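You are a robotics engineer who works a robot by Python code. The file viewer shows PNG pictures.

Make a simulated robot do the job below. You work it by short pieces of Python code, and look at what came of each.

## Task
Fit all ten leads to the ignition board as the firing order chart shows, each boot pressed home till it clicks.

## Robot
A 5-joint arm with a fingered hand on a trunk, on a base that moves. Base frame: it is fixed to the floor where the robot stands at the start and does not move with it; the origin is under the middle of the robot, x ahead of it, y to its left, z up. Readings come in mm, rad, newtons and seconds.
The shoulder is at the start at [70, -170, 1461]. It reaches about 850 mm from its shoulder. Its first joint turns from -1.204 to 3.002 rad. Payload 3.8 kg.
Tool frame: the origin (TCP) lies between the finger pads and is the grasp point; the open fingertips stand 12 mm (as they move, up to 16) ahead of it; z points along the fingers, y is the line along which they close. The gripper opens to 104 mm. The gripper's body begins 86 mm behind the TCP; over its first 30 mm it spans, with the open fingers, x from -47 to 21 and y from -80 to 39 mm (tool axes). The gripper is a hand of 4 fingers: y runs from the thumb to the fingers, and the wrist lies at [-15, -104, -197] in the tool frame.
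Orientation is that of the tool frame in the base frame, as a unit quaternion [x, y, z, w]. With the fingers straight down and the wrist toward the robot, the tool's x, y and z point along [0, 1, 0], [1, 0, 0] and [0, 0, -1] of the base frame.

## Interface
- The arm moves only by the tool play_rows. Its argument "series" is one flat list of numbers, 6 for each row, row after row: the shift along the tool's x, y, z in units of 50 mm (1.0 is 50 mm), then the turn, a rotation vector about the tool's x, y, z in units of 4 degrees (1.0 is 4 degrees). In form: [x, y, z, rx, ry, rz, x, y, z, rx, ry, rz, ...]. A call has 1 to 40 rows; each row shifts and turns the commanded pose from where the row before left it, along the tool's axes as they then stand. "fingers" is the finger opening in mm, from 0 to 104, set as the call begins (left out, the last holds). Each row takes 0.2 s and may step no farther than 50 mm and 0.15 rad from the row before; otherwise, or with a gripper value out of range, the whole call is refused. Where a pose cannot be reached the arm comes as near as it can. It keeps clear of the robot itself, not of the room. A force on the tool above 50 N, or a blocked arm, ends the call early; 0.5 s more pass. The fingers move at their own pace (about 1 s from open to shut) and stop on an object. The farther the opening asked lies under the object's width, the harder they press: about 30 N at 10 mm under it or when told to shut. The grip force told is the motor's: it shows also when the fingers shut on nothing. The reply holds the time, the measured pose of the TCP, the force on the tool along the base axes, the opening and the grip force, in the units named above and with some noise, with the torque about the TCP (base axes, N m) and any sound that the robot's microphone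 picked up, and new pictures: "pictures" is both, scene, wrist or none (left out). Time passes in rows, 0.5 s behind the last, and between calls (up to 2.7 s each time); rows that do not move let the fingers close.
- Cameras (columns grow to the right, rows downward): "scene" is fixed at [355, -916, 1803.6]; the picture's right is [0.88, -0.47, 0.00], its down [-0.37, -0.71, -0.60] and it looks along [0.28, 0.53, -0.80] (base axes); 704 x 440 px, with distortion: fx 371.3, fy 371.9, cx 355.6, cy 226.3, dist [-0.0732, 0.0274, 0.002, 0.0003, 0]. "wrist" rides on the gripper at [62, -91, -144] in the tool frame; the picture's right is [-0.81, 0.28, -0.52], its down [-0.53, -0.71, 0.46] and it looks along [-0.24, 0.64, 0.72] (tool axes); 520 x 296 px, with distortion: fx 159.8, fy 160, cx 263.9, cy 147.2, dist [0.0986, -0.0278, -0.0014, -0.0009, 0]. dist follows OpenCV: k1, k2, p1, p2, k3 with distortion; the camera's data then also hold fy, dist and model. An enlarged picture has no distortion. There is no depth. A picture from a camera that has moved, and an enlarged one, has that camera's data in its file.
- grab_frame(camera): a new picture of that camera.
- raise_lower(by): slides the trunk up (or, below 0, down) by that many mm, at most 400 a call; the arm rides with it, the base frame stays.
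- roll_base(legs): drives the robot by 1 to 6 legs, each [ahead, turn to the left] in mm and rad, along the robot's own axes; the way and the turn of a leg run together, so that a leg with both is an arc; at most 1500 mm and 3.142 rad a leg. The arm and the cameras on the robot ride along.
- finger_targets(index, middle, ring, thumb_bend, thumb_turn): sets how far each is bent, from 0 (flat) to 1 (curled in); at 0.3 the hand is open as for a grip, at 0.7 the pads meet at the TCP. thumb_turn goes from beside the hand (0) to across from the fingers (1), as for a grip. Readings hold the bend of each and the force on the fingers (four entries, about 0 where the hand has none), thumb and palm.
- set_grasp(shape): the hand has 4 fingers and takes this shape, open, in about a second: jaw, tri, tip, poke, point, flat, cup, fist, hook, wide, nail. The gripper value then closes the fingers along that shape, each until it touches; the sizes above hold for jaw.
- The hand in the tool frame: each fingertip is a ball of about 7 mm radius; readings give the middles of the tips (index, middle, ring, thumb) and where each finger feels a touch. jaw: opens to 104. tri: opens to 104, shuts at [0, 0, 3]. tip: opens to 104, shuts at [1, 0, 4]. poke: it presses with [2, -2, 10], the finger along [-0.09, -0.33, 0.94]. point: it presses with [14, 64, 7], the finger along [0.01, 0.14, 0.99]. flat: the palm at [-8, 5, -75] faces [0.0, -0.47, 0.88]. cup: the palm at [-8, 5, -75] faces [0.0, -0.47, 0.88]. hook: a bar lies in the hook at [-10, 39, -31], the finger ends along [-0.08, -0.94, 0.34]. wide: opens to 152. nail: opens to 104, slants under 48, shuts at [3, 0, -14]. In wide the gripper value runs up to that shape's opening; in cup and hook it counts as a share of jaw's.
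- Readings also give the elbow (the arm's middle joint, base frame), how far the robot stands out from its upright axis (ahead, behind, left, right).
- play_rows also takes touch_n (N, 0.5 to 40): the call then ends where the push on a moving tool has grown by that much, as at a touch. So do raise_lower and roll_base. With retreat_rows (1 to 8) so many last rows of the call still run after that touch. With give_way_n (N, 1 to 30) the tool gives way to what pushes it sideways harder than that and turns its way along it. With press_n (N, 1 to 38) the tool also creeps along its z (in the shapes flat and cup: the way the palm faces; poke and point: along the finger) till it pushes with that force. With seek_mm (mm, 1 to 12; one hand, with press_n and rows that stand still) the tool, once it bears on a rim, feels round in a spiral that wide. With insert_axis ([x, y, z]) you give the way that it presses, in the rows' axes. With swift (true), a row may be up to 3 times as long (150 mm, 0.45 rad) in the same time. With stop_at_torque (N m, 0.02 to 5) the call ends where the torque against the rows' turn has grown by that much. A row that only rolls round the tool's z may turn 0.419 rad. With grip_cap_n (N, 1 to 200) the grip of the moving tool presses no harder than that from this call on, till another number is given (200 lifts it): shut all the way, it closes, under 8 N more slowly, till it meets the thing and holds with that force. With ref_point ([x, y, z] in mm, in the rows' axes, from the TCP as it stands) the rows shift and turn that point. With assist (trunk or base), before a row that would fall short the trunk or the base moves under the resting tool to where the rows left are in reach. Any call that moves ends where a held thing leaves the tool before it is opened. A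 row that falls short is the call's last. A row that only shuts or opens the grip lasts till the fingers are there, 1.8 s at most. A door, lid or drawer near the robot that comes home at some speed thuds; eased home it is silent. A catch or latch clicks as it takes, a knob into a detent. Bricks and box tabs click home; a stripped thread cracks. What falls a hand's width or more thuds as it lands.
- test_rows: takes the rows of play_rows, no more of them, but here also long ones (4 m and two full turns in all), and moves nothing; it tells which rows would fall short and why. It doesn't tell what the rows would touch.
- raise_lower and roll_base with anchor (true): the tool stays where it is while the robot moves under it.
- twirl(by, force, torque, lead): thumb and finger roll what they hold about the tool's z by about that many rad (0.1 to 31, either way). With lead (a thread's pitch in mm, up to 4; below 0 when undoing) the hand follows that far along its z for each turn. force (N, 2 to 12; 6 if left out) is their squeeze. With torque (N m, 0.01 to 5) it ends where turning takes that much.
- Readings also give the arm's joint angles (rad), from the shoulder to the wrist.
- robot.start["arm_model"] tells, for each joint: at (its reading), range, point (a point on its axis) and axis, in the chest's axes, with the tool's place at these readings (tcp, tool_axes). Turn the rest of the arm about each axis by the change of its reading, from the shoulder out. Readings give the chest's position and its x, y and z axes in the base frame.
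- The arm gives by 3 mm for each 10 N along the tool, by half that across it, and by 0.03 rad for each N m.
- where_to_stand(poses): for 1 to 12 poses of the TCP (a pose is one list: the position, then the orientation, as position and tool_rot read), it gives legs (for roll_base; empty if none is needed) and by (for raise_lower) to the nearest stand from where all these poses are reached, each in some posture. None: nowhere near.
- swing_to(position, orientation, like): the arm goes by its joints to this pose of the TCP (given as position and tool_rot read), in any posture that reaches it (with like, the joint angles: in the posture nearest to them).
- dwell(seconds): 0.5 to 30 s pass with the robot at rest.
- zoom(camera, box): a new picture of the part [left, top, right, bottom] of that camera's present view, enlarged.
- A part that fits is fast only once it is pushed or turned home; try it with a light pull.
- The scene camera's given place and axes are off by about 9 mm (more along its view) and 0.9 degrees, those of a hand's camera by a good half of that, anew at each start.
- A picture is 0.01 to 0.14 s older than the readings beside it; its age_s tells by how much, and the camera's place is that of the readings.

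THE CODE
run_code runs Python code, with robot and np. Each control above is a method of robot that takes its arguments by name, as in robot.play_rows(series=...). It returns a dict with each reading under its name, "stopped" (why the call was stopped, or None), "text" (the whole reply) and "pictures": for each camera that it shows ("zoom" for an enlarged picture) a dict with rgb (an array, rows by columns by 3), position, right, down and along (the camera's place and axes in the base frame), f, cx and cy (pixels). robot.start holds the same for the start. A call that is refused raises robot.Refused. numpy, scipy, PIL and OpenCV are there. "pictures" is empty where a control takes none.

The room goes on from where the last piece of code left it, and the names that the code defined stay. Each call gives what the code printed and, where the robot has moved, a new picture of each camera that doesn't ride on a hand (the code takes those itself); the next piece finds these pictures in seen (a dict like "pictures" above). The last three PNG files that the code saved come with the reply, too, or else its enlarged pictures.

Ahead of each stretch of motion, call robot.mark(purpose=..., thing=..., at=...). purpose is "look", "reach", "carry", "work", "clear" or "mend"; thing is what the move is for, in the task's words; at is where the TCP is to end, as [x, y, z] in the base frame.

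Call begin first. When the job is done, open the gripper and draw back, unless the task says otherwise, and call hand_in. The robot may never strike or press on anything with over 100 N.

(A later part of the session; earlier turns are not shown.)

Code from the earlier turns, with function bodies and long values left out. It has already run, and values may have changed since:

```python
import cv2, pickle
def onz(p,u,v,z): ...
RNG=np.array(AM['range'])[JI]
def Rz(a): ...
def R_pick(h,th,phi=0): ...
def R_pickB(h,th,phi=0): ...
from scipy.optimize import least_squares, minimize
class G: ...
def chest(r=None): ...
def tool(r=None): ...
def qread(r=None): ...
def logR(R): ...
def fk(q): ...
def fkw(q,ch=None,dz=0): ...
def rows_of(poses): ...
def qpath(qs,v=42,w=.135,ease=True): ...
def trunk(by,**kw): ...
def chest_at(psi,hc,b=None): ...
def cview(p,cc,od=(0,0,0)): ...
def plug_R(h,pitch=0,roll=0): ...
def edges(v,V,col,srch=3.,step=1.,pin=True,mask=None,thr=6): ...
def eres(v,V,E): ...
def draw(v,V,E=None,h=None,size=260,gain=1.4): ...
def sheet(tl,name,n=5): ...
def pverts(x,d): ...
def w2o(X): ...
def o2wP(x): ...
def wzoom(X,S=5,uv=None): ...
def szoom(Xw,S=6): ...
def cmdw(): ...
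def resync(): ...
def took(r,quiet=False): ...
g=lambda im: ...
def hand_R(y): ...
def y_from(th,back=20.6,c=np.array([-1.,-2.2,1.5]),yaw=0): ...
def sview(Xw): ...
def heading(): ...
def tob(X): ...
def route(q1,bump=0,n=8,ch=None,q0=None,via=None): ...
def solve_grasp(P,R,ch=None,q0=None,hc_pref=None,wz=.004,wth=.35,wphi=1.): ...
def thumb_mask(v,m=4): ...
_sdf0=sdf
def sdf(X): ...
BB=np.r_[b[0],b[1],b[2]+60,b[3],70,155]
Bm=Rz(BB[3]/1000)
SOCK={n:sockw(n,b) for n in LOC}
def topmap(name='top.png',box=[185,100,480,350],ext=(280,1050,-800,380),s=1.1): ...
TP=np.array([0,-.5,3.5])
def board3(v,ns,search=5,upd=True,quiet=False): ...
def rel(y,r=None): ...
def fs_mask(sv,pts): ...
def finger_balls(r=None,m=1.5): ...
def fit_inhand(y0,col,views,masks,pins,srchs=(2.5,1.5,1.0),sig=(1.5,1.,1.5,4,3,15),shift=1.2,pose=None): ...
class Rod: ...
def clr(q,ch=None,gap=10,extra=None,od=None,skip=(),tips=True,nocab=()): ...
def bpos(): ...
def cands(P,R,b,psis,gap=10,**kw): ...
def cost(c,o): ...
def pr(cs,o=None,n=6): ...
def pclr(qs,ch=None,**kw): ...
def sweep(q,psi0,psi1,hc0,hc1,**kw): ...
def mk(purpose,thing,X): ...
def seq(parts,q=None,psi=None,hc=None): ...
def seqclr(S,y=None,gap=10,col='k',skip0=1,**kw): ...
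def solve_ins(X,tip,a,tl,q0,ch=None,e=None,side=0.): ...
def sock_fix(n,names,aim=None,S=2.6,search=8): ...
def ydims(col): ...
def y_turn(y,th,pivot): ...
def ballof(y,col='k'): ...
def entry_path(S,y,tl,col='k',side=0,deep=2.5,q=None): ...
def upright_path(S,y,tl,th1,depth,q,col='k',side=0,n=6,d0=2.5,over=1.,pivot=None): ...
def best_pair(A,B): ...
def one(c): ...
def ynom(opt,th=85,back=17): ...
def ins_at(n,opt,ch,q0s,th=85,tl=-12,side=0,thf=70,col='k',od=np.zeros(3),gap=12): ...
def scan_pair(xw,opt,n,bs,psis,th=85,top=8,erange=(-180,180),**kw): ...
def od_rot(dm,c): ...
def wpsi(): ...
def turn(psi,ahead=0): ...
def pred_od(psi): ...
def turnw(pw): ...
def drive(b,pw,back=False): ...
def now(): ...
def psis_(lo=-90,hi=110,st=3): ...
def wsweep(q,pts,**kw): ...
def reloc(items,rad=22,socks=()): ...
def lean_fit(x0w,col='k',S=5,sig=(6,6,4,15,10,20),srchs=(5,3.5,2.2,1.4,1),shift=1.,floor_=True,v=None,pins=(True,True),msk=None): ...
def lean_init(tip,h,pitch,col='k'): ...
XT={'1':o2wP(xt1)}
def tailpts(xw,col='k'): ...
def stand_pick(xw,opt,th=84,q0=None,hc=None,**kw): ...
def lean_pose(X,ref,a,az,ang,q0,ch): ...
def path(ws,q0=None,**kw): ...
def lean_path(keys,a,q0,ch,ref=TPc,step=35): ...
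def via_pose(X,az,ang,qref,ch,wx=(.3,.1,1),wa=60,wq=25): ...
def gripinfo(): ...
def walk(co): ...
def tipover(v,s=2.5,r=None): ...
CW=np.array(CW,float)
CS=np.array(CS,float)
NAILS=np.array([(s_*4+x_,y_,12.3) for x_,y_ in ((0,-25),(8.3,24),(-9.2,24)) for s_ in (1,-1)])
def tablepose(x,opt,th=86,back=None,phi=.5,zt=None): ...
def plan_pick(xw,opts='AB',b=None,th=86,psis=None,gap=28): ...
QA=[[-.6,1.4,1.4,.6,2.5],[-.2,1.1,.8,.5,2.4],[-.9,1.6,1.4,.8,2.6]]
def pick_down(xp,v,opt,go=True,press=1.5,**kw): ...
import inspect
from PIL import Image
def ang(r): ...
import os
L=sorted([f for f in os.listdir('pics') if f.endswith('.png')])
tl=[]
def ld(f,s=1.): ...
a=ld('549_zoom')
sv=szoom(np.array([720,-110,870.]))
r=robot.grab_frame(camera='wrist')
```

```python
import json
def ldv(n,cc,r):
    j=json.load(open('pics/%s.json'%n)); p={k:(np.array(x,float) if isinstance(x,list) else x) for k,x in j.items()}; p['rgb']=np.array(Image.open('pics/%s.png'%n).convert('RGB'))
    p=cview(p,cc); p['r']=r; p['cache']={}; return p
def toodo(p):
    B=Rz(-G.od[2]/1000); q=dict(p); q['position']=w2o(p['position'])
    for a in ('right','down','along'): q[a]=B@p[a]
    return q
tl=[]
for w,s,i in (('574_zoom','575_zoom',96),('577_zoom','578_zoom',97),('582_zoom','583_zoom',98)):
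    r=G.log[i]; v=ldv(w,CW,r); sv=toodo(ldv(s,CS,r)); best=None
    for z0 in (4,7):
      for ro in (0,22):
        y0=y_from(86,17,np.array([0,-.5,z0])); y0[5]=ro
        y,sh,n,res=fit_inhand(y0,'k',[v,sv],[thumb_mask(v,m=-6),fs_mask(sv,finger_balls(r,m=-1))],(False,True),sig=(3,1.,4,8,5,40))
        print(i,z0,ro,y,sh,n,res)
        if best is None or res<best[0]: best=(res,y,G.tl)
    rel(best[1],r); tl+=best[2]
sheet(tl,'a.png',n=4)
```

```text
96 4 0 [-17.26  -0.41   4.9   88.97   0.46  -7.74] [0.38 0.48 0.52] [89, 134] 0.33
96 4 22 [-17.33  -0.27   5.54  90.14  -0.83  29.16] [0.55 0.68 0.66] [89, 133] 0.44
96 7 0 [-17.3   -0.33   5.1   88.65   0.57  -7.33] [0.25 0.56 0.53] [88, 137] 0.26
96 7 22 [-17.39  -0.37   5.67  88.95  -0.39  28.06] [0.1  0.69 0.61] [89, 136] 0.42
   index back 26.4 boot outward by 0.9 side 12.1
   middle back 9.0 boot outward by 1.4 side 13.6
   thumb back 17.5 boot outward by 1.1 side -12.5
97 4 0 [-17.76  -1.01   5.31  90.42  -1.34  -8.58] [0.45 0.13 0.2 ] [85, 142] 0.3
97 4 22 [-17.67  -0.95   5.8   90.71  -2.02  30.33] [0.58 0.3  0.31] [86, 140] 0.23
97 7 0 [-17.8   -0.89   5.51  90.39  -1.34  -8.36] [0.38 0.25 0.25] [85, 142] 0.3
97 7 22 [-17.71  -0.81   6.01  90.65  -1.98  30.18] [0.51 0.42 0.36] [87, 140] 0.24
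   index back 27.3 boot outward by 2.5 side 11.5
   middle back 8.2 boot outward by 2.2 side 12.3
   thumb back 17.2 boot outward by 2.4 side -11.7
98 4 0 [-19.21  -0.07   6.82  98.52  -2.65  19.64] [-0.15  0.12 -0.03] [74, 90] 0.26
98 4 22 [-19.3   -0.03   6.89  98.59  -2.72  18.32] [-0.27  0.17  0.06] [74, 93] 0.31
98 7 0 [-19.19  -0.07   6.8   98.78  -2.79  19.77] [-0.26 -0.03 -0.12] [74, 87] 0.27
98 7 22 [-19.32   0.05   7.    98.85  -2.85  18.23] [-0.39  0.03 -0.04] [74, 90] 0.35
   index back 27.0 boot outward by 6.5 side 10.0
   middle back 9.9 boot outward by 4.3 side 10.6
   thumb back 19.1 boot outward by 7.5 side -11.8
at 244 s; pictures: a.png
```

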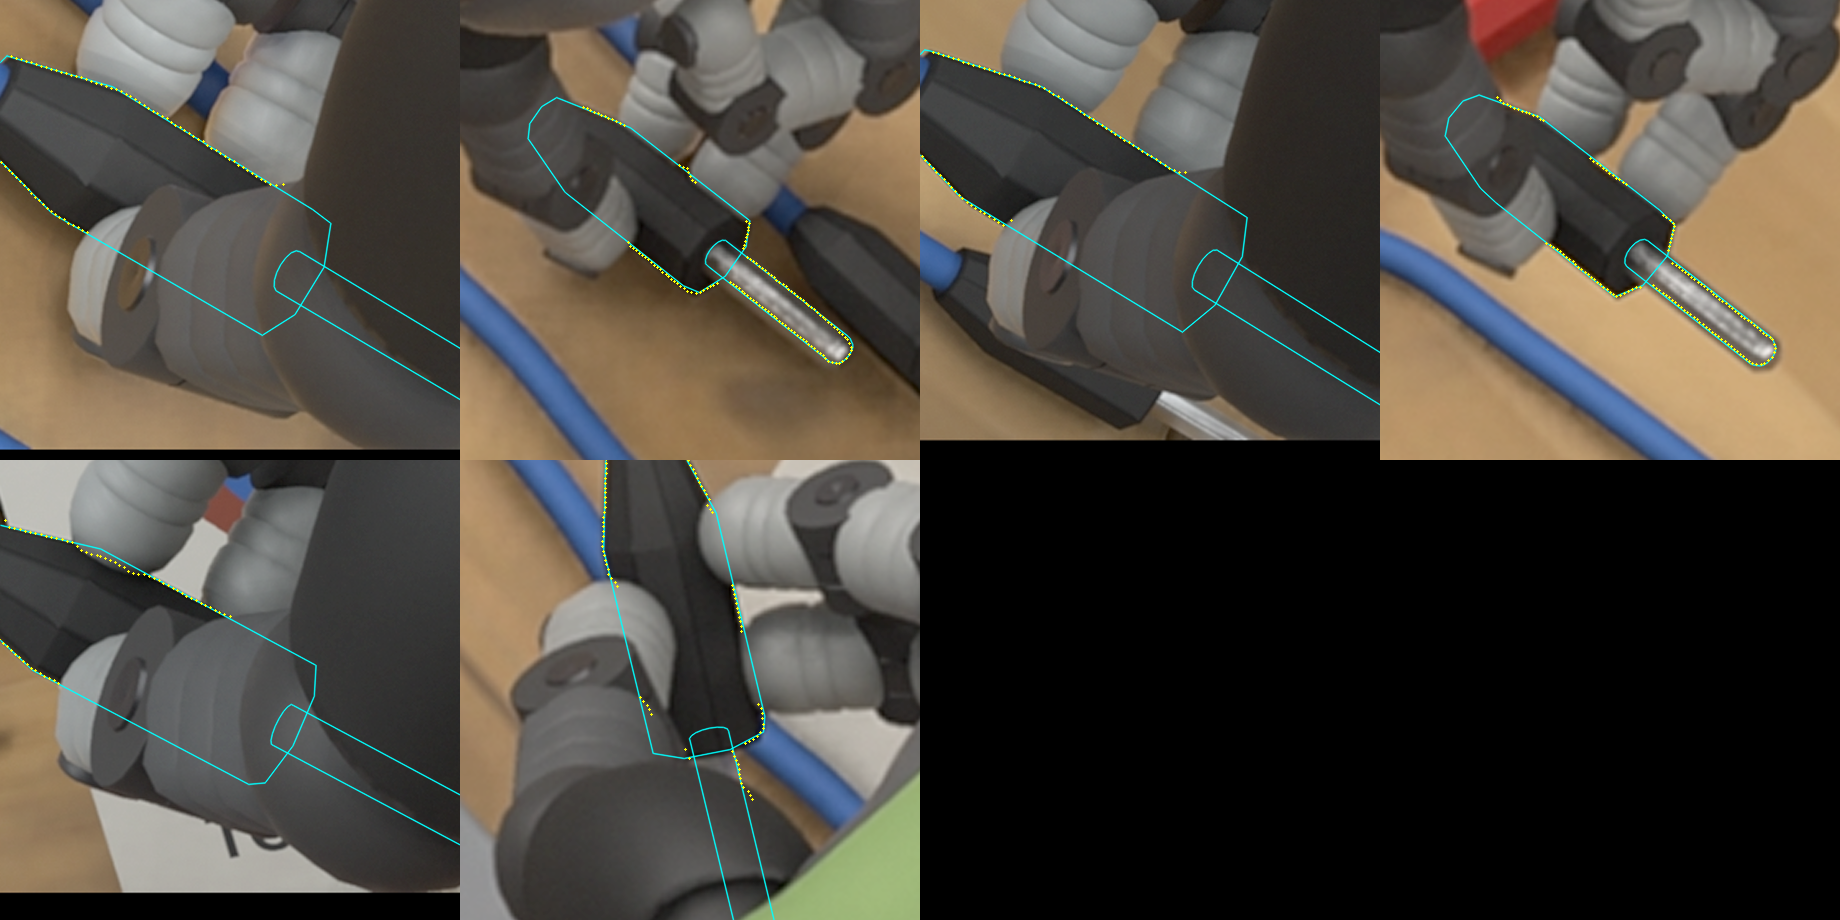

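```python
J={f[:-5]:json.load(open('pics/'+f)) for f in sorted(os.listdir('pics')) if f.endswith('zoom.json')}
keys=sorted(J)
for i in (58,59,60,61,62,72,73,74,75,76,85,86):
    r=G.log[i]; p,R=tool(r); c=p+R@np.array([62,-91,-144.])
    m=[(k_,round(J[k_]['f'])) for k_ in keys if np.linalg.norm(np.array(J[k_]['position'])-c)<8]
    print(i,r['time_s'],m, 'z axis',R[:,2].round(2),'x axis',R[:,0].round(2))
print([(k_,round(J[k_]['f'])) for k_ in keys if 360<int(k_[:3])<530 and J[k_]['position'][2]>1700])
```

```text
58 147.1 [('392_zoom', 646), ('394_zoom', 481), ('398_zoom', 806), ('400_zoom', 481), ('403_zoom', 807)] z axis [-0.01 -0.09 -1.  ] x axis [ 0.05  0.99 -0.09]
59 150.4 [] z axis [ 0.5   0.79 -0.37] x axis [0.13 0.35 0.93]
60 151.6 [('408_zoom', 439), ('410_zoom', 435), ('411_zoom', 966)] z axis [ 0.5   0.78 -0.37] x axis [0.13 0.35 0.93]
61 153.5 [('416_zoom', 439), ('418_zoom', 966), ('427_zoom', 966)] z axis [ 0.54  0.77 -0.34] x axis [0.18 0.29 0.94]
62 155.3 [('422_zoom', 966), ('454_zoom', 328), ('455_zoom', 328)] z axis [ 0.56  0.75 -0.34] x axis [0.18 0.29 0.94]
72 177.1 [('468_zoom', 646), ('472_zoom', 966)] z axis [ 0.07  0.04 -1.  ] x axis [-0.99 -0.14 -0.08]
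73 179.8 [] z axis [ 0.08  0.04 -1.  ] x axis [-0.99 -0.14 -0.08]
74 183.8 [] z axis [-0.97  0.22 -0.05] x axis [0.11 0.63 0.77]
75 186.9 [] z axis [-0.38  0.92 -0.05] x axis [0.58 0.28 0.77]
76 190.0 [('482_zoom', 259), ('484_zoom', 431), ('485_zoom', 966)] z axis [ 0.56  0.76 -0.34] x axis [0.07 0.37 0.93]
85 216.4 [('524_zoom', 645), ('528_zoom', 964)] z axis [-0.01  0.12 -0.99] x axis [-0.28  0.95  0.12]
86 217.8 [] z axis [-0.01  0.12 -0.99] x axis [-0.28  0.95  0.12]
[('365_zoom', 810), ('374_zoom', 1163), ('381_zoom', 1814), ('385_zoom', 2216), ('386_zoom', 2216), ('393_zoom', 1814), ('399_zoom', 1814), ('402_zoom', 2217), ('407_zoom', 2226), ('412_zoom', 2219), ('415_zoom', 2226), ('419_zoom', 2221), ('423_zoom', 2217), ('428_zoom', 2219), ('433_zoom', 2219), ('438_zoom', 2217), ('440_zoom', 2219), ('441_zoom', 1473), ('445_zoom', 1075), ('446_zoom', 1085), ('447_zoom', 1087), ('448_zoom', 1098), ('449_zoom', 1082), ('450_zoom', 1092), ('452_zoom', 1364), ('456_zoom', 2175), ('457_zoom', 2165), ('460_zoom', 2221), ('464_zoom', 2173), ('469_zoom', 2173), ('473_zoom', 2173), ('481_zoom', 1167), ('486_zoom', 2219), ('490_zoom', 2216), ('492_zoom', 1078), ('493_zoom', 1083), ('494_zoom', 1089), ('495_zoom', 1096), ('496_zoom', 1082), ('497_zoom', 1088), ('498_zoom', 1088), ('499_zoom', 2214), ('500_zoom', 2214), ('501_zoom', 2137), ('506_zoom', 2193), ('509_zoom', 2193), ('510_zoom', 2217), ('515_zoom', 2217), ('520_zoom', 2212), ('529_zoom', 2214)]
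at 244 s; pictures: none, as the robot has not moved
```

```python
tl=[]
for w,s,i,th in (('403_zoom','402_zoom',58,85),('411_zoom','412_zoom',60,85),('418_zoom','419_zoom',61,85),('422_zoom','423_zoom',62,80),('472_zoom','473_zoom',72,86),('485_zoom','486_zoom',76,90),('528_zoom','529_zoom',85,-84)):
    r=G.log[i]; v=ldv(w,CW,r); sv=ldv(s,CS,r); best=None
    odk=G.od if i>=78 else None
    p,R=tool(r)
    for z0 in (4,7):
      for ro in (0,22):
        y0=y_from(th,17,np.array([0,-.5,z0])); y0[5]=ro
        try: y,sh,n,res=fit_inhand(y0,'k',[v,toodo(sv) if i>=78 else sv],[thumb_mask(v,m=-6),fs_mask(toodo(sv) if i>=78 else sv,finger_balls(r,m=-1))],(th<0,True),sig=(3,1.,4,8,5,40),shift=4,srchs=(3.5,2.5,1.5,1))
        except Exception as e: print(e); continue
        if best is None or res-n[0]*.002<best[0]: best=(res-n[0]*.002,y,G.tl,sh,n,res)
    print(i,r['time_s'],best[1],best[3:]); rel(best[1],r); tl+=[cv2.resize(t,(380,380)) for t in best[2]]
sheet(tl,'a.png',n=6)
```

```text
58 147.1 [-20.45  -2.01   7.52  87.09  -3.48  17.18] (array([-0.81,  2.91,  2.44]), [81, 141], 0.52)
   index back 27.7 boot outward by 2.0 side 11.6
   middle back 12.3 boot outward by 4.1 side 11.4
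   thumb back 20.0 boot outward by 4.7 side -12.3
60 151.6 [-21.46  -1.11   6.92  88.05   0.21   6.78] (array([-0.66,  2.03,  1.3 ]), [77, 143], 0.37)
   index back 27.9 boot outward by 1.9 side 12.5
   middle back 12.4 boot outward by 3.7 side 11.3
   thumb back 20.5 boot outward by 4.5 side -11.3
61 153.5 [-21.24  -1.16   6.43  90.35  -0.41   4.  ] (array([0.88, 2.49, 1.57]), [78, 143], 0.4)
   index back 27.7 boot outward by 2.5 side 12.3
   middle back 12.2 boot outward by 3.7 side 11.2
   thumb back 19.9 boot outward by 4.9 side -11.5
62 155.3 [-18.63  -1.83  12.54  73.03  -0.42   8.83] (array([1.22, 1.98, 0.04]), [76, 89], 0.22)
   index back 26.5 boot outward by 0.8 side 12.9
   middle back 12.5 boot outward by 5.8 side 10.3
   thumb back 19.8 boot outward by 5.3 side -10.8
72 177.1 [-21.08  -1.04   6.37  89.66  -3.14   7.41] (array([-3.66,  1.84,  1.  ]), [77, 21], 0.33)
   index back 30.9 boot outward by 1.3 side 9.9
   middle back 13.2 boot outward by 2.1 side 11.8
   thumb back 20.9 boot outward by 3.2 side -13.7
76 190.0 [-22.77  -1.23   7.35  92.02  -1.85  23.77] (array([-1.15,  0.98, -0.39]), [70, 50], 0.4)
   index back 31.8 boot outward by 4.7 side 10.5
   middle back 13.3 boot outward by 3.9 side 10.3
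   thumb back 22.6 boot outward by 5.5 side -12.6
85 216.4 [ 14.07  -0.31  11.65 -76.63  -0.43   9.19] (array([ 0.77, -2.35, -1.13]), [167, 69], 0.38)
   index back 7.2 boot outward by 5.0 side 8.6
   middle back 24.2 boot outward by 2.0 side 11.2
   thumb back 15.3 boot outward by 4.7 side -15.7
at 244 s; pictures: none, as the robot has not moved
```

```python
vb=wzoom(w2o(np.array([640,-470,920.])),2.2)
Bd,xb=board3(vb,['T1','T8','T2','c7'][1:],search=8,upd=False)
v=wzoom(w2o(np.array([700,-520,875.])),4)
Image.fromarray(cv2.resize(g(v['rgb']),None,fx=2.5,fy=2.5,interpolation=cv2.INTER_CUBIC)).save('a.png')
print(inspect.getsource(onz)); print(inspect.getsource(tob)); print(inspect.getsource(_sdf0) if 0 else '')
for nm in ('T1','c8','c7'): print(nm,SOCK[nm],tob(SOCK[nm][None]) if 1 else 0)
print(G.cab.keys(), XT)
# extents of the obstacles as the clearance model has them
for nm in ('bankR','bankL','cap','plate','coil','mod','chart'):
    us=np.arange(-260,400,2.); vs=np.arange(-420,300,2.); U,V=np.meshgrid(us,vs); X=np.stack([541+U*np.cos(np.radians(7.3))-V*np.sin(np.radians(7.3)),-486.5+U*np.sin(np.radians(7.3))+V*np.cos(np.radians(7.3)),0*U+ (868 if nm=='plate' else 900)],-1).reshape(-1,3)
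    D=sdf(X)
    if nm in D: m=D[nm]<=0; print(nm,U.ravel()[m].min(),U.ravel()[m].max(),V.ravel()[m].min(),V.ravel()[m].max())
print(D.keys())
```

```text
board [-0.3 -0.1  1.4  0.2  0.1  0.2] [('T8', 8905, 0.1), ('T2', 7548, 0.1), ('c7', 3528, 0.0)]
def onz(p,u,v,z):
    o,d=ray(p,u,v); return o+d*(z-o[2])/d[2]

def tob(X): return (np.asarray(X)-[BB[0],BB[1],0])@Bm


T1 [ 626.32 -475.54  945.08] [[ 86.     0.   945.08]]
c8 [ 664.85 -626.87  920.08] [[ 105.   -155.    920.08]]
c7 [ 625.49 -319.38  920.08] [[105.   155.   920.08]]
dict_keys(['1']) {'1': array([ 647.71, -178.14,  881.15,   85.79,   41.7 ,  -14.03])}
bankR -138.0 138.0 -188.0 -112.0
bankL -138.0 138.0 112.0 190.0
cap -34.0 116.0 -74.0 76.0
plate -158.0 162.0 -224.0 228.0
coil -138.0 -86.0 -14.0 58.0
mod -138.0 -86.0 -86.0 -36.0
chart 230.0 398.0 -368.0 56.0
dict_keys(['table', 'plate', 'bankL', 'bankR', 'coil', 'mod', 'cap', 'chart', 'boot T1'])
at 244 s; pictures: a.png
```

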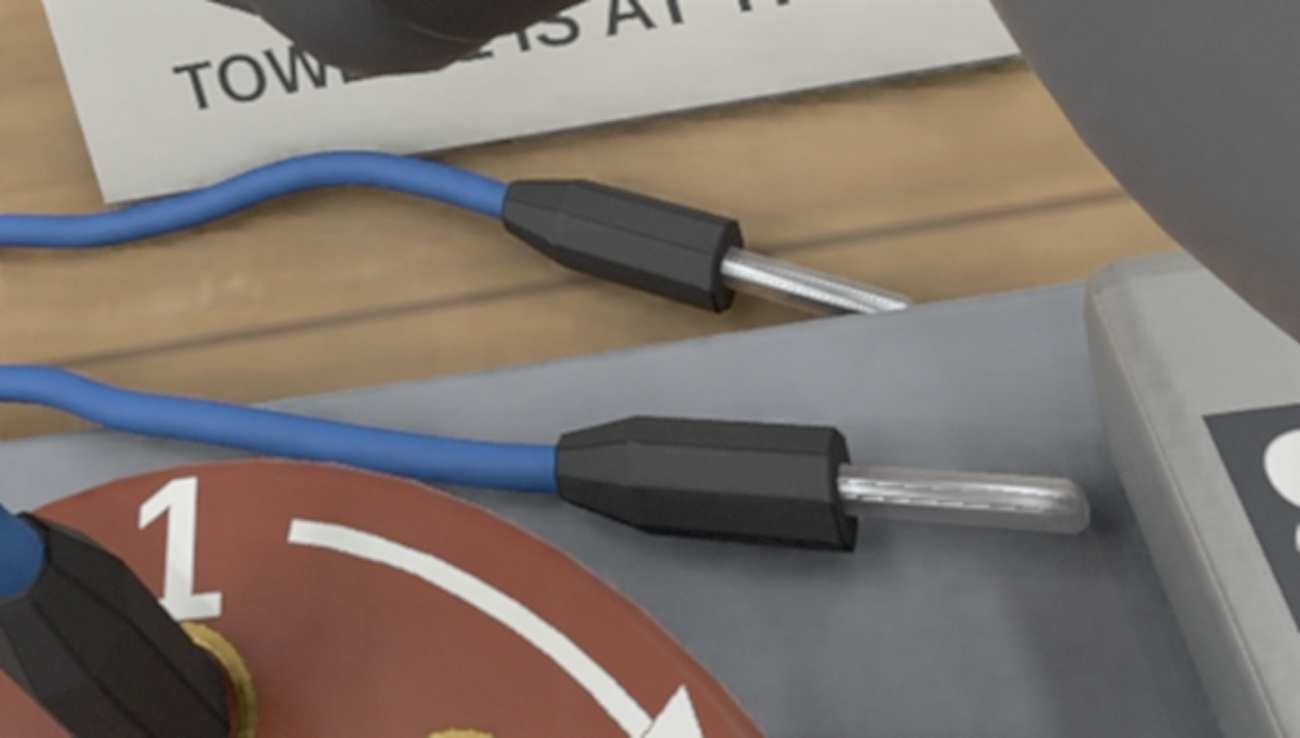

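```python
def init2(v,uf,ur,zf,zr,s=1.):
    a=onz(v,uf[0]/s,uf[1]/s,zf); b=onz(v,ur[0]/s,ur[1]/s,zr); d=a-b; return np.r_[a,np.degrees(np.arctan2(d[1],d[0])),np.degrees(np.arcsin(-d[2]/np.linalg.norm(d))),0]
def fitv(vs,x0,col='k',sig=(6,6,4,15,10,25),srchs=(3.5,2.2,1.4,1),shift=1.,floor_=None,pins=None,masks=None):
    d=ydims(col); n=len(vs); x0=np.array(x0,float); x=np.r_[x0,np.zeros(3*(n-1))]; pins=pins or [True]*n; masks=masks or [None]*n
    VV=lambda x,i:pverts(x[:6],d)+(x[3+3*i:6+3*i] if i else 0)
    for srch in srchs:
        EE=[edges(w,VV(x,i),col,srch=srch,step=.7,pin=pins[i],mask=masks[i],thr=4) for i,w in enumerate(vs)]
        f=lambda x:np.concatenate([eres(w,VV(x,i),E)/1.5 for i,(w,E) in enumerate(zip(vs,EE))])
        def gg(x):
            r=f(x); fs=srch/2; return np.r_[np.sign(r)*fs*np.sqrt(np.log1p((r/fs)**2)),(x[:6]-x0)/sig,x[6:]/shift,(pverts(x[:6],d)[:,2].min()-floor_)/.4 if floor_ else 0]
        s=least_squares(gg,x); x=s.x
    sd=np.sqrt(np.diag(np.linalg.inv(s.jac.T@s.jac)))[:6]*.5
    G.tl=[draw(w,VV(x,i),E,size=440,h=None) for i,(w,E) in enumerate(zip(vs,EE))]; print('fit',x[:6],'sd',sd.round(1),'shift',x[6:],[len(E) for E in EE],round(float(np.median(abs(f(x)))*1.5),2)); return x[:6]
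x2=fitv([v],init2(v,(845,487),(558,465),879.5,879.5,2.5),floor_=872.3); tl=G.tl
x4=fitv([v],init2(v,(728,264),(505,200),869,875,2.5),floor_=861.4); tl+=G.tl
sheet(tl,'a.png'); X2=o2wP(x2); X4=o2wP(x4); print(X2,tob(X2[:3]),X4,tob(X4[:3]))
for nm,xw in (('B2R',X2),('B4R',X4)):
    print(nm); cs=plan_pick(xw,'A'); cs=pr(cs,n=4)
```

```text
fit [ 676.2  -549.59  879.82  -90.04   10.15    2.2 ] sd [0.2 0.1 0.3 0.3 0.6 9.6] shift [] [138] 0.25
fit [ 718.18 -534.22  868.94 -109.69   -0.64   -1.31] sd [0.4 0.1 0.7 0.7 1.3 2.6] shift [] [188] 0.38
[ 681.67 -544.67  879.82  -90.02   10.15    2.2 ] [132.13 -75.6  879.82] [ 723.65 -529.28  868.94 -109.67   -0.64   -1.31] [175.71 -65.67 868.94]
B2R
   {'opt': 'A'} b [ 103. -290.] psi 46 hc 1405 [-0.88  1.16  1.58 -0.55  1.76] (-12.3, 'th3', 'cap') (18.1, 'flange', '1') cost 8.6
   {'opt': 'A'} b [ 103. -290.] psi 43 hc 1374 [-0.97  1.33  1.68 -0.6   1.92] (-12.1, 'th3', 'cap') (18.2, 'flange', '1') cost 9.2
   {'opt': 'A'} b [ 103. -290.] psi -14 hc 1454 [ 0.47 -0.09  0.86 -0.68 -0.25] (-12.3, 'th3', 'cap') (18.1, 'flange', '1') cost 10.0
   {'opt': 'A'} b [ 103. -290.] psi -11 hc 1303 [ 0.41 -0.06  1.5  -1.25 -0.21] (-12.3, 'th3', 'cap') (18.0, 'flange', '1') cost 10.9
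B4R
   {'opt': 'A'} b [ 103. -290.] psi 28 hc 1459 [ 0.06  0.54  1.17 -0.85  0.88] (-6.2, 'th0', 'plate') (-11.2, 'wrist', '1') cost 6.8
   {'opt': 'A'} b [ 103. -290.] psi 31 hc 1478 [ 0.03  0.56  1.1  -0.78  0.95] (-6.2, 'th0', 'plate') (-11.2, 'wrist', '1') cost 7.3
   {'opt': 'A'} b [ 103. -290.] psi 25 hc 1436 [ 0.1   0.52  1.26 -0.93  0.82] (-6.3, 'th0', 'plate') (-11.2, 'wrist', '1') cost 7.6
   {'opt': 'A'} b [ 103. -290.] psi 22 hc 1409 [ 0.13  0.49  1.34 -1.03  0.75] (-6.3, 'th0', 'plate') (-11.3, 'wrist', '1') cost 8.0
at 244 s; pictures: a.png
```

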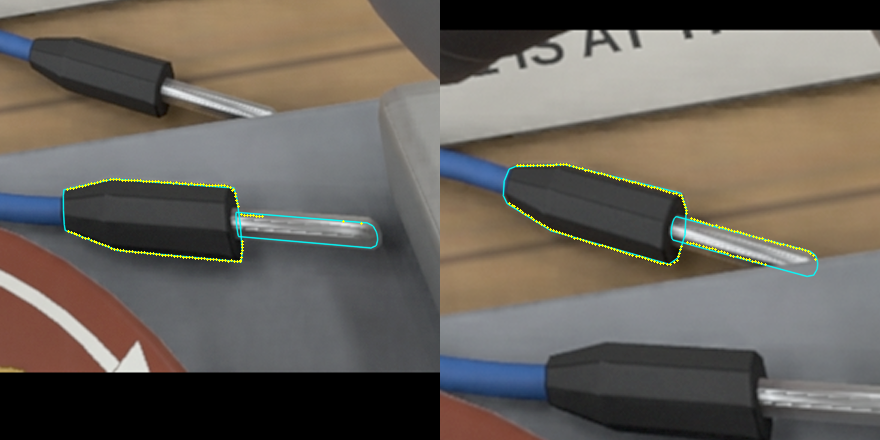

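```python
v=wzoom(w2o(np.array([715,-120,872.])),6); sv=sview(np.array([720,-110,870.]))
Image.fromarray(np.vstack([cv2.resize(g(v['rgb']),(1408,802),interpolation=cv2.INTER_CUBIC)])).save('a.png')
for nm,uf,ur in (('B2L',(748,415),(797,520)),('B4L',(603,447),(710,522))):
    x0=init2(sv,uf,ur,869,873,2.); x=fitv([sv,v],x0,floor_=None,srchs=(4,3,2,1.4),shift=1.5); print(nm,o2wP(x),'lowest',pverts(x,ydims('k'))[:,2].min()); globals()['x'+nm]=x; tl=G.tl if nm=='B2L' else tl+G.tl
sheet(tl,'b.png')
```

```text
fit [ 729.19 -115.79  869.25   80.55    3.75  -13.79] sd [0.4 0.9 1.1 0.1 0.2 0.8] shift [-0.72  0.25  0.53] [153, 118] 0.2
B2L [ 734.54 -110.85  869.25   80.57    3.75  -13.79] lowest 861.5634118872027
fit [ 690.07 -104.74  869.45  106.66    2.17    7.3 ] sd [0.4 0.9 1.  0.2 0.2 0.9] shift [-0.42  0.15  0.23] [175, 151] 0.27
B4L [695.41 -99.81 869.45 106.68   2.17   7.3 ] lowest 861.9359005055842
at 244 s; pictures: a.png, b.png
```

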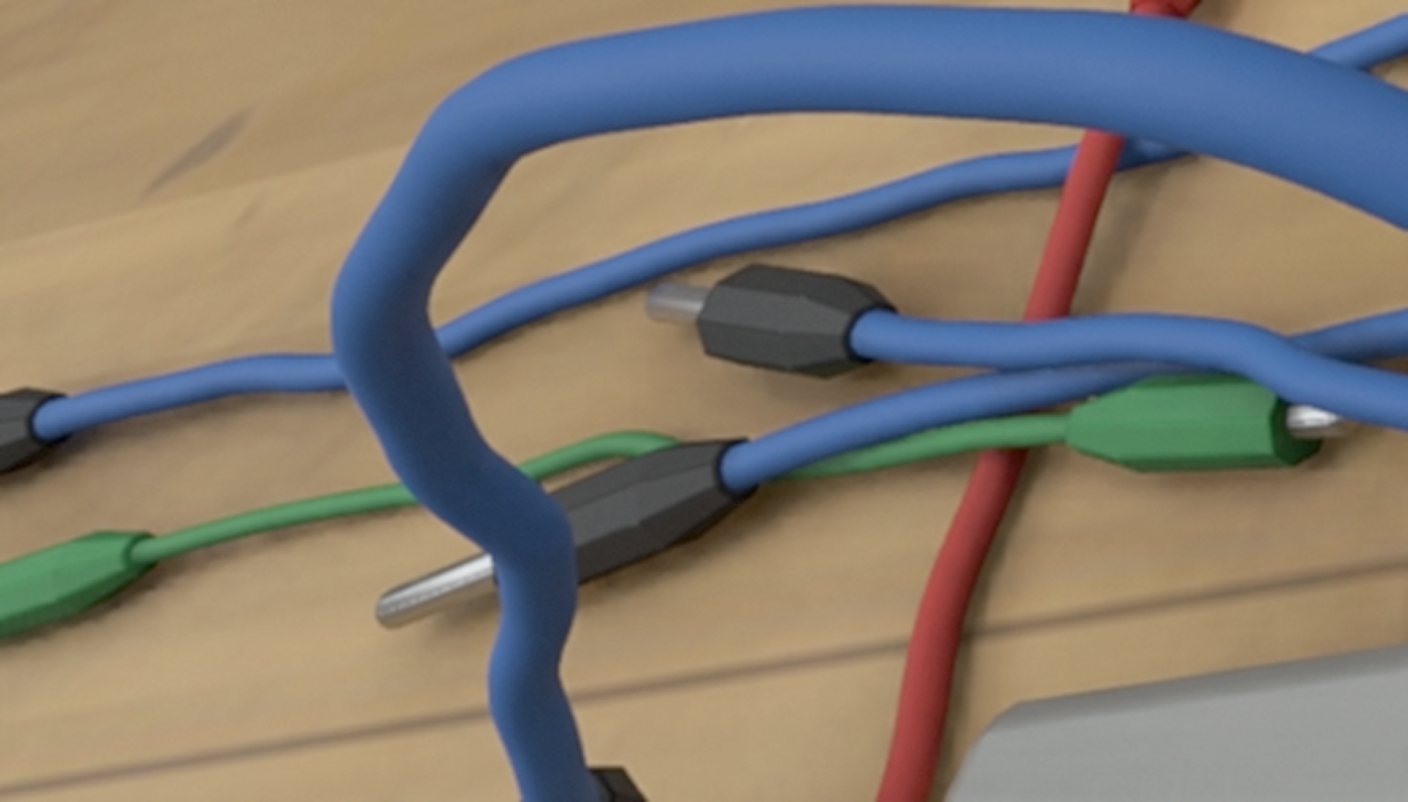

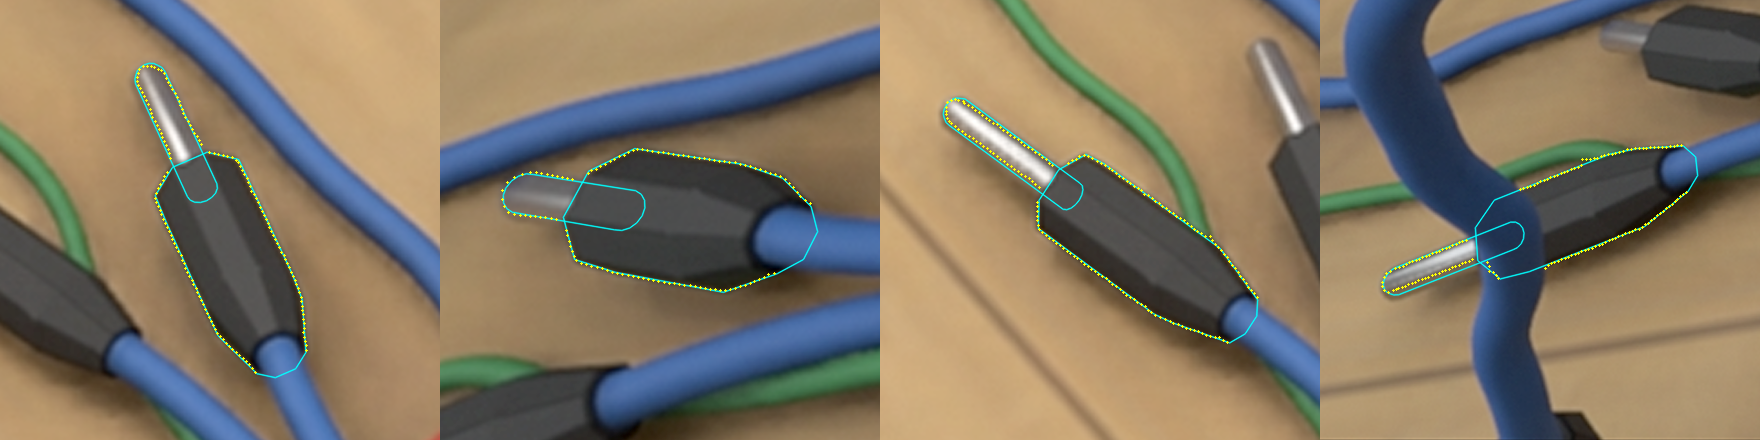

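```python
v=wzoom(w2o(np.array([682,-535,878.])),6)
x2=fitv([v],np.r_[x2[:3],-95,0,0],sig=(6,6,4,15,2,25),floor_=872.3,pins=[False]); tl=G.tl; X2=o2wP(x2); print(X2,tob(X2[:3]))
Image.fromarray(np.hstack([draw(v,pverts(x2,ydims('k')),size=700)])).save('a.png')
def ppose(x,opt,th=88,back=17,off=0.,yaw=0.,phi=0.):
    """tri pose on the plug x (any pitch); off: boot axis outward of the pads' line; phi: roll about the pin"""
    A=plug_R(x[3],x[4],0); R=A@Rz(np.radians(x[3])).T@(R_pick(x[3],th,phi) if opt=='A' else R_pickB(x[3],th,phi)); R=Rz(np.radians(yaw))@R
    return x[:3]-back*A[:,0]-R@(TP+[0,0,off]),R
def on_floor(P,R,zf): return P+[0,0,zf-(P+NAILS@R.T)[:,2].min()],R
for yaw in (0,10,15,20,25):
  for back in (17,14):
    P,R=on_floor(*ppose(X2,'A',90,back,0,yaw),870.8)
    cs=cands(P,R,bpos(),psis_(),gap=24,tips=False,skip=('plate',))
    cs=sorted(cs,key=lambda c:cost(c,now()))
    print(yaw,back,len(cs),one(cs[0]) if cs else '')
```

```text
fit [ 676.   -549.47  880.03  -93.18    3.1     2.33] sd [0.2 0.1 0.5 0.4 0.8 8.8] shift [] [127] 0.68
[ 681.47 -544.54  880.03  -93.16    3.1     2.33] [131.94 -75.45 880.03]
0 17 8  psi 49 hc 1475 q [-0.72  0.93  1.29 -0.31  1.65] (-9.0, 'th2', 'cap') (21.4, 'cam', '1')
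0 14 7  psi 49 hc 1477 q [-0.71  0.92  1.27 -0.3   1.65] (-7.3, 'th2', 'cap') (21.8, 'cam', '1')
10 17 12  psi 49 hc 1468 q [-0.75  0.96  1.26 -0.16  1.56] (-4.3, 'th2', 'cap') (33.4, 'cam', '1')
10 14 13  psi 49 hc 1469 q [-0.75  0.96  1.25 -0.15  1.55] (-2.5, 'th2', 'cap') (34.5, 'cam', '1')
15 17 13  psi 49 hc 1462 q [-0.77  0.99  1.25 -0.08  1.52] (-1.6, 'th2', 'cap') (39.7, 'cam', '1')
15 14 12  psi 49 hc 1463 q [-0.77  0.98  1.24 -0.07  1.51] (0.3, 'th2', 'cap') (41.1, 'cam', '1')
20 17 14  psi 49 hc 1456 q [-0.8   1.01  1.24 -0.01  1.48] (1.3, 'th2', 'cap') (45.9, 'cam', '1')
20 14 14  psi 49 hc 1457 q [-0.8   1.01  1.23  0.    1.48] (3.3, 'th2', 'cap') (47.4, 'cam', '1')
25 17 15  psi 52 hc 1469 q [-0.78  0.96  1.11  0.13  1.4 ] (4.4, 'th2', 'cap') (52.2, 'cam', '1')
25 14 14  psi 49 hc 1449 q [-0.82  1.04  1.22  0.07  1.44] (6.4, 'th2', 'cap') (54.0, 'cam', '1')
at 244 s; pictures: a.png
```

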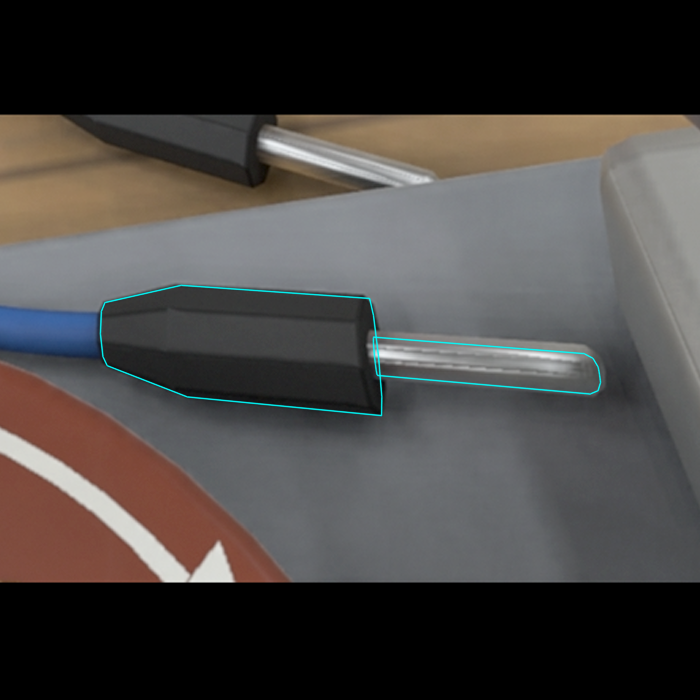

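```python
X2[4]=1; X2[5]=0
P,R=on_floor(*ppose(X2,'A',90,16,0,20),870.8); P=P+3*R[:,1]
QA2=QA+[[-0.8,1.0,1.2,0.5,2.8],[-0.3,.6,1.2,1.,2.5],[-1,1.5,1.5,1.5,2.5]]
for b in (bpos(),):
  for c in cands(P,R,b,psis_(),gap=26,tips=False,skip=('plate',)):
    ch=chest_at(c['psi'],c['hc'],b); s=''
    for tl,thf in ((-8,82),(-18,72)):
        k_=ins_at('c8','A',ch,QA2,th=88,tl=tl,thf=thf)
        s+=' | '+('e %d %d %s %s'%(k_['e'],k_['e2'],k_['q2'].round(2),k_['hard']) if k_ else '-')
    print('psi %.0f hc %.0f'%(c['psi'],c['hc']),c['q'],c['hard'][0],s)
```

```text
psi 10 hc 1174 [-0.84  2.38  1.87 -0.17  2.3 ] 2.0  | e 79 75 [-0.31  1.24  1.38  0.71  2.62] (15.6, 'ring3', 'bankR') | e 81 77 [-0.39  1.38  1.42  0.64  2.59] (19.6, 'ring3', 'bankR')
psi 13 hc 1201 [-0.88  2.27  1.86 -0.22  2.23] 2.0  | e 82 78 [-0.33  1.19  1.26  0.82  2.58] (15.1, 'ring3', 'bankR') | e 85 80 [-0.41  1.33  1.32  0.75  2.54] (19.2, 'ring3', 'bankR')
psi 16 hc 1225 [-0.91  2.17  1.85 -0.25  2.17] 2.0  | e 84 80 [-0.34  1.16  1.14  0.93  2.54] (14.6, 'ring3', 'bankR') | e 87 82 [-0.43  1.28  1.21  0.85  2.49] (19.0, 'ring3', 'bankR')
psi 19 hc 1247 [-0.93  2.06  1.83 -0.27  2.1 ] 2.0  | e 86 81 [-0.34  1.12  1.02  1.03  2.51] (14.3, 'ring3', 'bankR') | e 89 84 [-0.44  1.24  1.1   0.94  2.45] (18.8, 'ring3', 'bankR')
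psi 22 hc 1267 [-0.94  1.95  1.81 -0.29  2.04] 2.0  | e 87 82 [-0.34  1.08  0.9   1.12  2.48] (14.0, 'ring3', 'bankR') | e 91 85 [-0.45  1.19  0.99  1.03  2.42] (18.7, 'ring3', 'bankR')
psi 25 hc 1286 [-0.95  1.85  1.79 -0.29  1.97] 2.0  | e 88 82 [-0.33  1.04  0.76  1.21  2.45] (13.9, 'ring3', 'bankR') | e 92 86 [-0.45  1.15  0.88  1.11  2.39] (18.6, 'ring3', 'bankR')
psi 28 hc 1305 [-0.95  1.74  1.75 -0.29  1.91] 2.1  | e 88 82 [-0.31  1.    0.62  1.3   2.42] (13.9, 'ring3', 'bankR') | e 92 86 [-0.44  1.1   0.76  1.18  2.36] (18.6, 'ring3', 'bankR')
psi 37 hc 1364 [-0.92  1.42  1.61 -0.24  1.71] 2.4  | - | -
psi 40 hc 1385 [-0.9   1.31  1.55 -0.21  1.65] 2.1  | - | -
psi 43 hc 1407 [-0.87  1.21  1.47 -0.17  1.58] 2.1  | - | -
psi 46 hc 1430 [-0.84  1.11  1.37 -0.12  1.52] 2.0  | - | -
psi 49 hc 1455 [-0.79  1.02  1.26 -0.06  1.46] 2.0  | - | -
psi 52 hc 1480 [-0.74  0.93  1.13  0.01  1.41] 2.1  | - | -
at 244 s; pictures: none, as the robot has not moved
```

```python
t=robot.test_rows(series=[0.]*6); print({k_:v_ for k_,v_ in t.items() if k_!='pictures'})
resync(); print(G.q,qread())
qp,dz,e=solve_grasp(w2o(P),Rz(-G.od[2]/1000)@R,q0=np.array([-0.95,1.74,1.75,-0.29,1.91]),hc_pref=1305); print(qp,dz,e)
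hc1=chest()[0][2]+dz; ch1=chest_at(heading(),hc1)
# hover: 62 mm over the grip, reached by the trunk's descent
qh=solve_grasp(w2o(P)+[4,-4,62],Rz(-G.od[2]/1000)@R,ch=ch1,q0=qp,hc_pref=hc1,wz=30); print(qh); qh=qh[0]
print(fkw(qh)[0],clr(qh,ch1,30))
qs=qpath(route(qh,bump=10)); print(len(qs),pclr(qs,gap=20),sweep(qh,heading(),heading(),chest()[0][2],hc1,gap=28))
t=robot.test_rows(series=rows_of([fk(q) for q in qs])); print(t['text'])
```

```text
{'stopped': None, 'text': 'every row is in reach\nfingertips at the last pose, as now bent (base frame): [[680.0, -496.0, 1032.0], [678.0, -505.0, 1018.0], [656.0, -565.0, 1037.0], [669.0, -500.0, 1026.0]]', 'every row is in reach': '', 'fingertips at the last pose, as now bent (base frame)': [[680.0, -496.0, 1032.0], [678.0, -505.0, 1018.0], [656.0, -565.0, 1037.0], [669.0, -500.0, 1026.0]]}
[-0.5   0.97  1.33  0.45  2.02] [-0.5   0.97  1.33  0.45  2.02]
[-0.95  1.74  1.75 -0.29  1.91] -164.88763225729383 [-0. -0.  0. -0.  0. -0.]
(array([-0.87,  1.75,  2.09, -1.03,  1.59]), np.float64(0.0017161197084726765), array([ -0. ,   0.1,  -0.2,  -0.1, -28.6,   8.7]))
[ 683.21 -534.65 1109.55] ((3.0, 'th2', 'cap'), (7.9, 'palm2', '1'))
13 ((38.3, 'th1', 'boot T1', 0), (26.0, 'th1', '1', 0)) ((3.2, 'th2', 'cap', 1.0), (7.9, 'palm2', '1', 1.0))
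every row is in reach
fingertips at the last pose, as now bent (base frame): [[691.0, -526.0, 1102.0], [693.0, -541.0, 1109.0], [668.0, -534.0, 1170.0], [682.0, -535.0, 1105.0]]
at 244 s; pictures: scene
```

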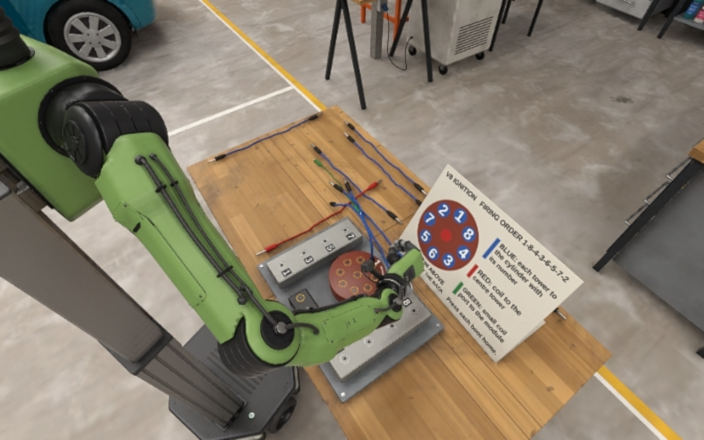

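```python
def play(qs,still=0,test=True,quiet=False,**kw):
    poses=[fk(q) for q in qs]; rows=rows_of(poses)+[0.]*(6*still)
    assert len(rows)<=240,len(rows)
    if test and len(qs)>2:
        t=robot.test_rows(series=rows)
        if 'every row is in reach' not in t['text']: raise Exception(t['text'])
    return took(robot.play_rows(series=rows,**kw),quiet)
def b2w(u,v,z): return Bm@np.array([u,v,0.])+[BB[0],BB[1],z]
def plug_of(q,y,ch=None):
    p,R=fkw(q,ch); A=R@hand_R(y); a=A[:,0]; h=np.degrees(np.arctan2(a[1],a[0])); pt=np.degrees(np.arcsin(-a[2])); B=plug_R(h,pt).T@A
    return np.r_[p+R@y[:3],h,pt,(np.degrees(np.arctan2(B[2,1],B[1,1]))+90)%180-90]
def put(X,ref,y,h,pitch,roll,q0,ch=None,w=(1,1,1)):
    """ref (tool) at X; the held plug's heading, pitch and roll as near as the arm allows"""
    ch=ch or chest()
    def f(q):
        p,R=fkw(q,ch); x=plug_of(q,y,ch); return np.r_[5*(p+R@ref-X),w[0]*((x[3]-h+180)%360-180),w[1]*(x[4]-pitch),w[2]*(x[5]-roll)]
    s=least_squares(f,np.clip(q0,RNG[:,0]+.061,RNG[:,1]-.061),bounds=(RNG[:,0]+.06,RNG[:,1]-.06)); return s.x
yA=ynom('A',90,17); print(yA, plug_of(qp,yA,ch1))
refS=yA[:3]+hand_R(yA)[:,0]*8
for w in ((1,1,1),(.3,1,1),(1,1,.3),(1,.3,1)):
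    q=put(w2o(b2w(120,-112,922.6)),refS,yA,-85,-8,0,qp,ch1,w); print(w,q,plug_of(q,yA,ch1),clr(q,ch1,24))
```

```text
[-17.   -1.8   3.2  90.    0.    0. ] [ 683.35 -549.48  879.83  -73.18    0.98   -0.02]
(1, 1, 1) [-0.87  1.63  2.04 -1.02  1.74] [ 668.65 -579.55  919.94  -88.71  -18.25   11.2 ] ((-5.2, 'th2', 'cap'), (30.3, 'palm2', '1'))
(0.3, 1, 1) [-0.88  1.64  2.04 -1.05  1.88] [ 669.4  -579.43  920.56  -94.41  -13.86   13.04] ((-4.9, 'th2', 'cap'), (33.8, 'palm2', '1'))
(1, 1, 0.3) [-0.83  1.58  2.04 -1.03  1.74] [ 668.99 -579.47  920.27  -91.14  -16.24   12.29] ((-5.1, 'th2', 'cap'), (32.1, 'palm2', '1'))
(1, 0.3, 1) [-0.97  1.76  2.04 -1.03  1.76] [ 667.8  -580.    919.26  -82.3   -24.29    8.06] ((-5.5, 'th2', 'cap'), (23.9, 'palm2', '1'))
at 244 s; pictures: none, as the robot has not moved
```

```python
for dz in (20,30,40,50):
    ch=chest_at(heading(),hc1+dz)
    q=put(w2o(b2w(121,-112,922.6)),refS,yA,-85,-8,0,qp,ch); print(dz,q,plug_of(q,yA,ch),clr(q,ch,24))
    chw=chest_at(wpsi(),hc1+dz,bpos()); k_=ins_at('c8','A',chw,QA2+[[-0.31,1,.62,1.3,2.42]],th=88,tl=-12,thf=78); print('   ',k_)
```

```text
20 [-0.93  1.67  1.97 -0.88  1.84] [ 669.36 -579.3   920.55  -86.71  -14.02    8.09] ((-0.0, 'th2', 'cap'), (39.4, 'palm2', '1'))
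    {'q': array([-0.4 ,  1.07,  0.75,  1.22,  2.39]), 'q2': array([-0.34,  0.99,  0.66,  1.21,  2.37]), 'e': 86, 'e2': 80, 'hard': (16.1, 'ring3', 'bankR'), 'soft': (137.0, 'th0', '1'), 'm': 0.4057356603546648}
30 [-0.96  1.7   1.94 -0.79  1.9 ] [ 669.23 -579.26  920.88  -85.78  -11.78    6.21] ((2.9, 'th2', 'cap'), (44.2, 'palm2', '1'))
    {'q': array([-0.39,  1.05,  0.74,  1.19,  2.38]), 'q2': array([-0.33,  0.97,  0.64,  1.2 ,  2.36]), 'e': 84, 'e2': 79, 'hard': (16.4, 'ring3', 'bankR'), 'soft': (136.5, 'th1', '1'), 'm': 0.3910516414219132}
40 [-1.    1.74  1.89 -0.71  1.97] [ 669.1  -579.23  921.22  -84.99   -9.57    3.93] ((5.5, 'th2', 'cap'), (49.2, 'palm2', '1'))
    {'q': array([-0.38,  1.03,  0.74,  1.17,  2.36]), 'q2': array([-0.31,  0.94,  0.62,  1.18,  2.34]), 'e': 83, 'e2': 77, 'hard': (16.6, 'ring3', 'bankR'), 'soft': (135.9, 'th1', '1'), 'm': 0.37366844081028205}
50 [-1.07  1.82  1.85 -0.64  2.08] [ 669.06 -579.22  921.46  -84.78   -8.11    1.21] ((6.5, 'th2', 'cap'), (51.9, 'cam', '1'))
    {'q': array([-0.37,  1.  ,  0.72,  1.15,  2.35]), 'q2': array([-0.29,  0.92,  0.6 ,  1.17,  2.32]), 'e': 81, 'e2': 75, 'hard': (16.9, 'ring3', 'bankR'), 'soft': (135.2, 'th1', '1'), 'm': 0.35324180427352425}
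at 244 s; pictures: none, as the robot has not moved
```

```python
qs=qpath(route(qp,bump=8)); print(len(qs),pclr(qs,gap=20),sweep(qp,heading(),heading(),chest()[0][2],hc1+60,gap=28))
assert pclr(qs,gap=20)[0][0]>15
mk('reach','blue lead for cylinder 8',P)
play(qs,fingers=26)
trunk(hc1+60-chest()[0][2])
print(G.q,qp)
v=wzoom(x2[:3]+[0,14,0],4); sv=sview(X2[:3])
Image.fromarray(np.hstack([cv2.resize(g(v['rgb']),(900,512)),cv2.resize(g(sv['rgb']),(816,512))])).save('a.png')
```

```text
10 ((37.7, 'th1', 'boot T1', 0), (26.0, 'th1', '1', 0)) ((7.4, 'th1', 'cap', 1.0), (51.8, 'th3', '1', 1.0))
Traceback (most recent call last):
  File "code184", line 5, in <module>
    play(qs,fingers=26)
    ~~~~^^^^^^^^^^^^^^^
  File "code182", line 7, in play
    if 'every row is in reach' not in t['text']: raise Exception(t['text'])
                                                 ^^^^^^^^^^^^^^^^^^^^^^^^^^
Exception: would fall short: row 9 (row 9: the arm can't take that pose from this posture; short by 3.0 mm and 0.052 rad; no clear posture reaches the last pose from here; with assist the robot looks for a place from which the rows are in reach)
fingertips at the last pose, as now bent (base frame): [[687.0, -522.0, 1043.0], [690.0, -538.0, 1043.0], [683.0, -558.0, 1105.0], [678.0, -531.0, 1045.0]]
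at 244 s; pictures: scene
```

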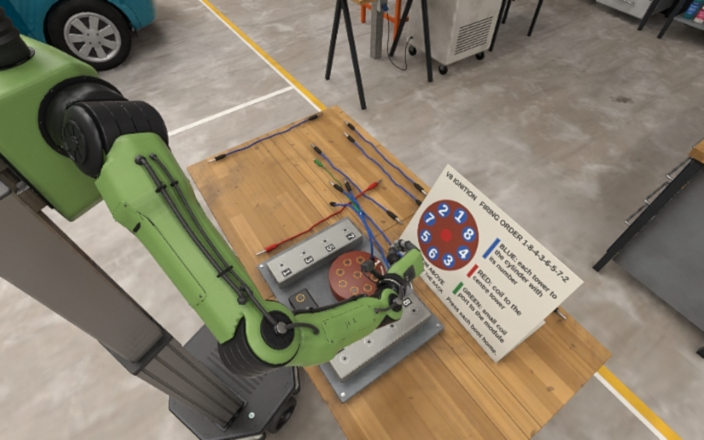

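```python
r=took(robot.dwell(seconds=.5)); print(r['text'])
p,R=tool(); print((p+np.array(r['fingertips'])@R.T).round(1)); pm,Rm=cmdw(); print(pm-p,logR(Rm@R.T))
print(robot.test_rows(series=[0.]*6)['text'])
qs=qpath(route(qp,bump=8))
for q in qs: print(q,fkw(q)[0])
for n in (7,8,9,10): print(n,robot.test_rows(series=rows_of([fk(q) for q in qs[:n]]))['text'][:200])
```

```text
t 244.4 stop None pos [ 671.5 -504.2 1028.6] F [-0.1, 0.9, 0.2] M [0.01, 0.02, 0.02] gap 0.1 grip 21.8 hc 1469.5 psi 28.1 {'mean force': [0.13, 0.48, 0.23]}
time_s: 244.4
position: [671.5, -504.2, 1028.6]
tool_rot: [0.644, 0.592, 0.391, -0.286]
wrist_force: [-0.1, 0.9, 0.2]
mean force: [0.13, 0.48, 0.23]
moment: [0.01, 0.02, 0.02]
finger_gap: 0.1
finger_force: 21.8
shape: tri
bend: [0.7, 0.72, 0.97, 0.7, 1.0]
finger forces: [0.1, 0.0, 0.1, 0.0, 0.0, 0.0]
fingertips: [[7.4, 6.1, 4.2], [-11.0, -0.1, 2.2], [-24.6, -6.7, -57.2], [-0.1, 1.0, 0.6]]
joint angles: [-0.501, 0.97, 0.0, 1.328, 0.0, 0.452, 2.021]
elbow: [316.3, -689.8, 1288.1]
trunk travel left (down, up): [-922.0, 18.0]
robot x, y, heading: [96.4, -294.6, 0.495]
stands out: [428.0, 272.0, 309.0, 586.0]
chest position: [98.3, -294.7, 1469.5]
chest axes: [[0.8819, 0.4715, 0.0], [-0.4715, 0.8819, 0.0003], [0.0001, -0.0003, 1.0]]
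[[ 678.2 -497.5 1033.2]
 [ 671.8 -508.3 1018.2]
 [ 655.6 -564.1 1037.6]
 [ 672.6 -503.9 1028.3]]
[-0.05 -0.01  0.04] [-0. -0. -0.]
every row is in reach
fingertips at the last pose, as now bent (base frame): [[679.0, -497.0, 1031.0], [673.0, -507.0, 1017.0], [656.0, -564.0, 1036.0], [674.0, -502.0, 1026.0]]
[-0.53  1.01  1.36  0.41  2.02] [ 672.03 -506.04 1031.71]
[-0.57  1.09  1.42  0.33  2.01] [ 672.98 -509.29 1036.63]
[-0.63  1.18  1.49  0.25  1.99] [ 674.04 -512.89 1041.24]
[-0.68  1.27  1.54  0.16  1.98] [ 675.05 -516.28 1044.72]
[-0.73  1.36  1.59  0.08  1.96] [ 676.04 -519.5  1047.22]
[-0.78  1.45  1.64 -0.01  1.95] [ 677.05 -522.57 1048.78]
[-0.83  1.54  1.68 -0.09  1.94] [ 678.11 -525.54 1049.46]
[-0.88  1.63  1.71 -0.17  1.93] [ 679.21 -528.49 1049.3 ]
[-0.93  1.7   1.74 -0.25  1.91] [ 680.06 -531.06 1048.59]
[-0.95  1.74  1.75 -0.29  1.91] [ 680.52 -532.42 1048.07]
7 every row is in reach
fingertips at the last pose, as now bent (base frame): [[684.0, -515.0, 1046.0], [681.0, -534.0, 1043.0], [678.0, -565.0, 1096.0], [680.0, -524.0, 1047.0]]
8 every row is in reach
fingertips at the last pose, as now bent (base frame): [[685.0, -518.0, 1045.0], [683.0, -537.0, 1044.0], [680.0, -562.0, 1101.0], [681.0, -527.0, 1047.0]]
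9 would fall short: row 9 (row 9: the arm can't take that pose from this posture; short by 3.0 mm and 0.052 rad; no clear posture reaches the last pose from here; it does with the base -200.0 mm ahead a
10 would fall short: row 9 (row 9: the arm can't take that pose from this posture; short by 3.0 mm and 0.052 rad; no clear posture reaches the last pose from here; with assist the robot looks for a place
at 244 s; pictures: scene
```

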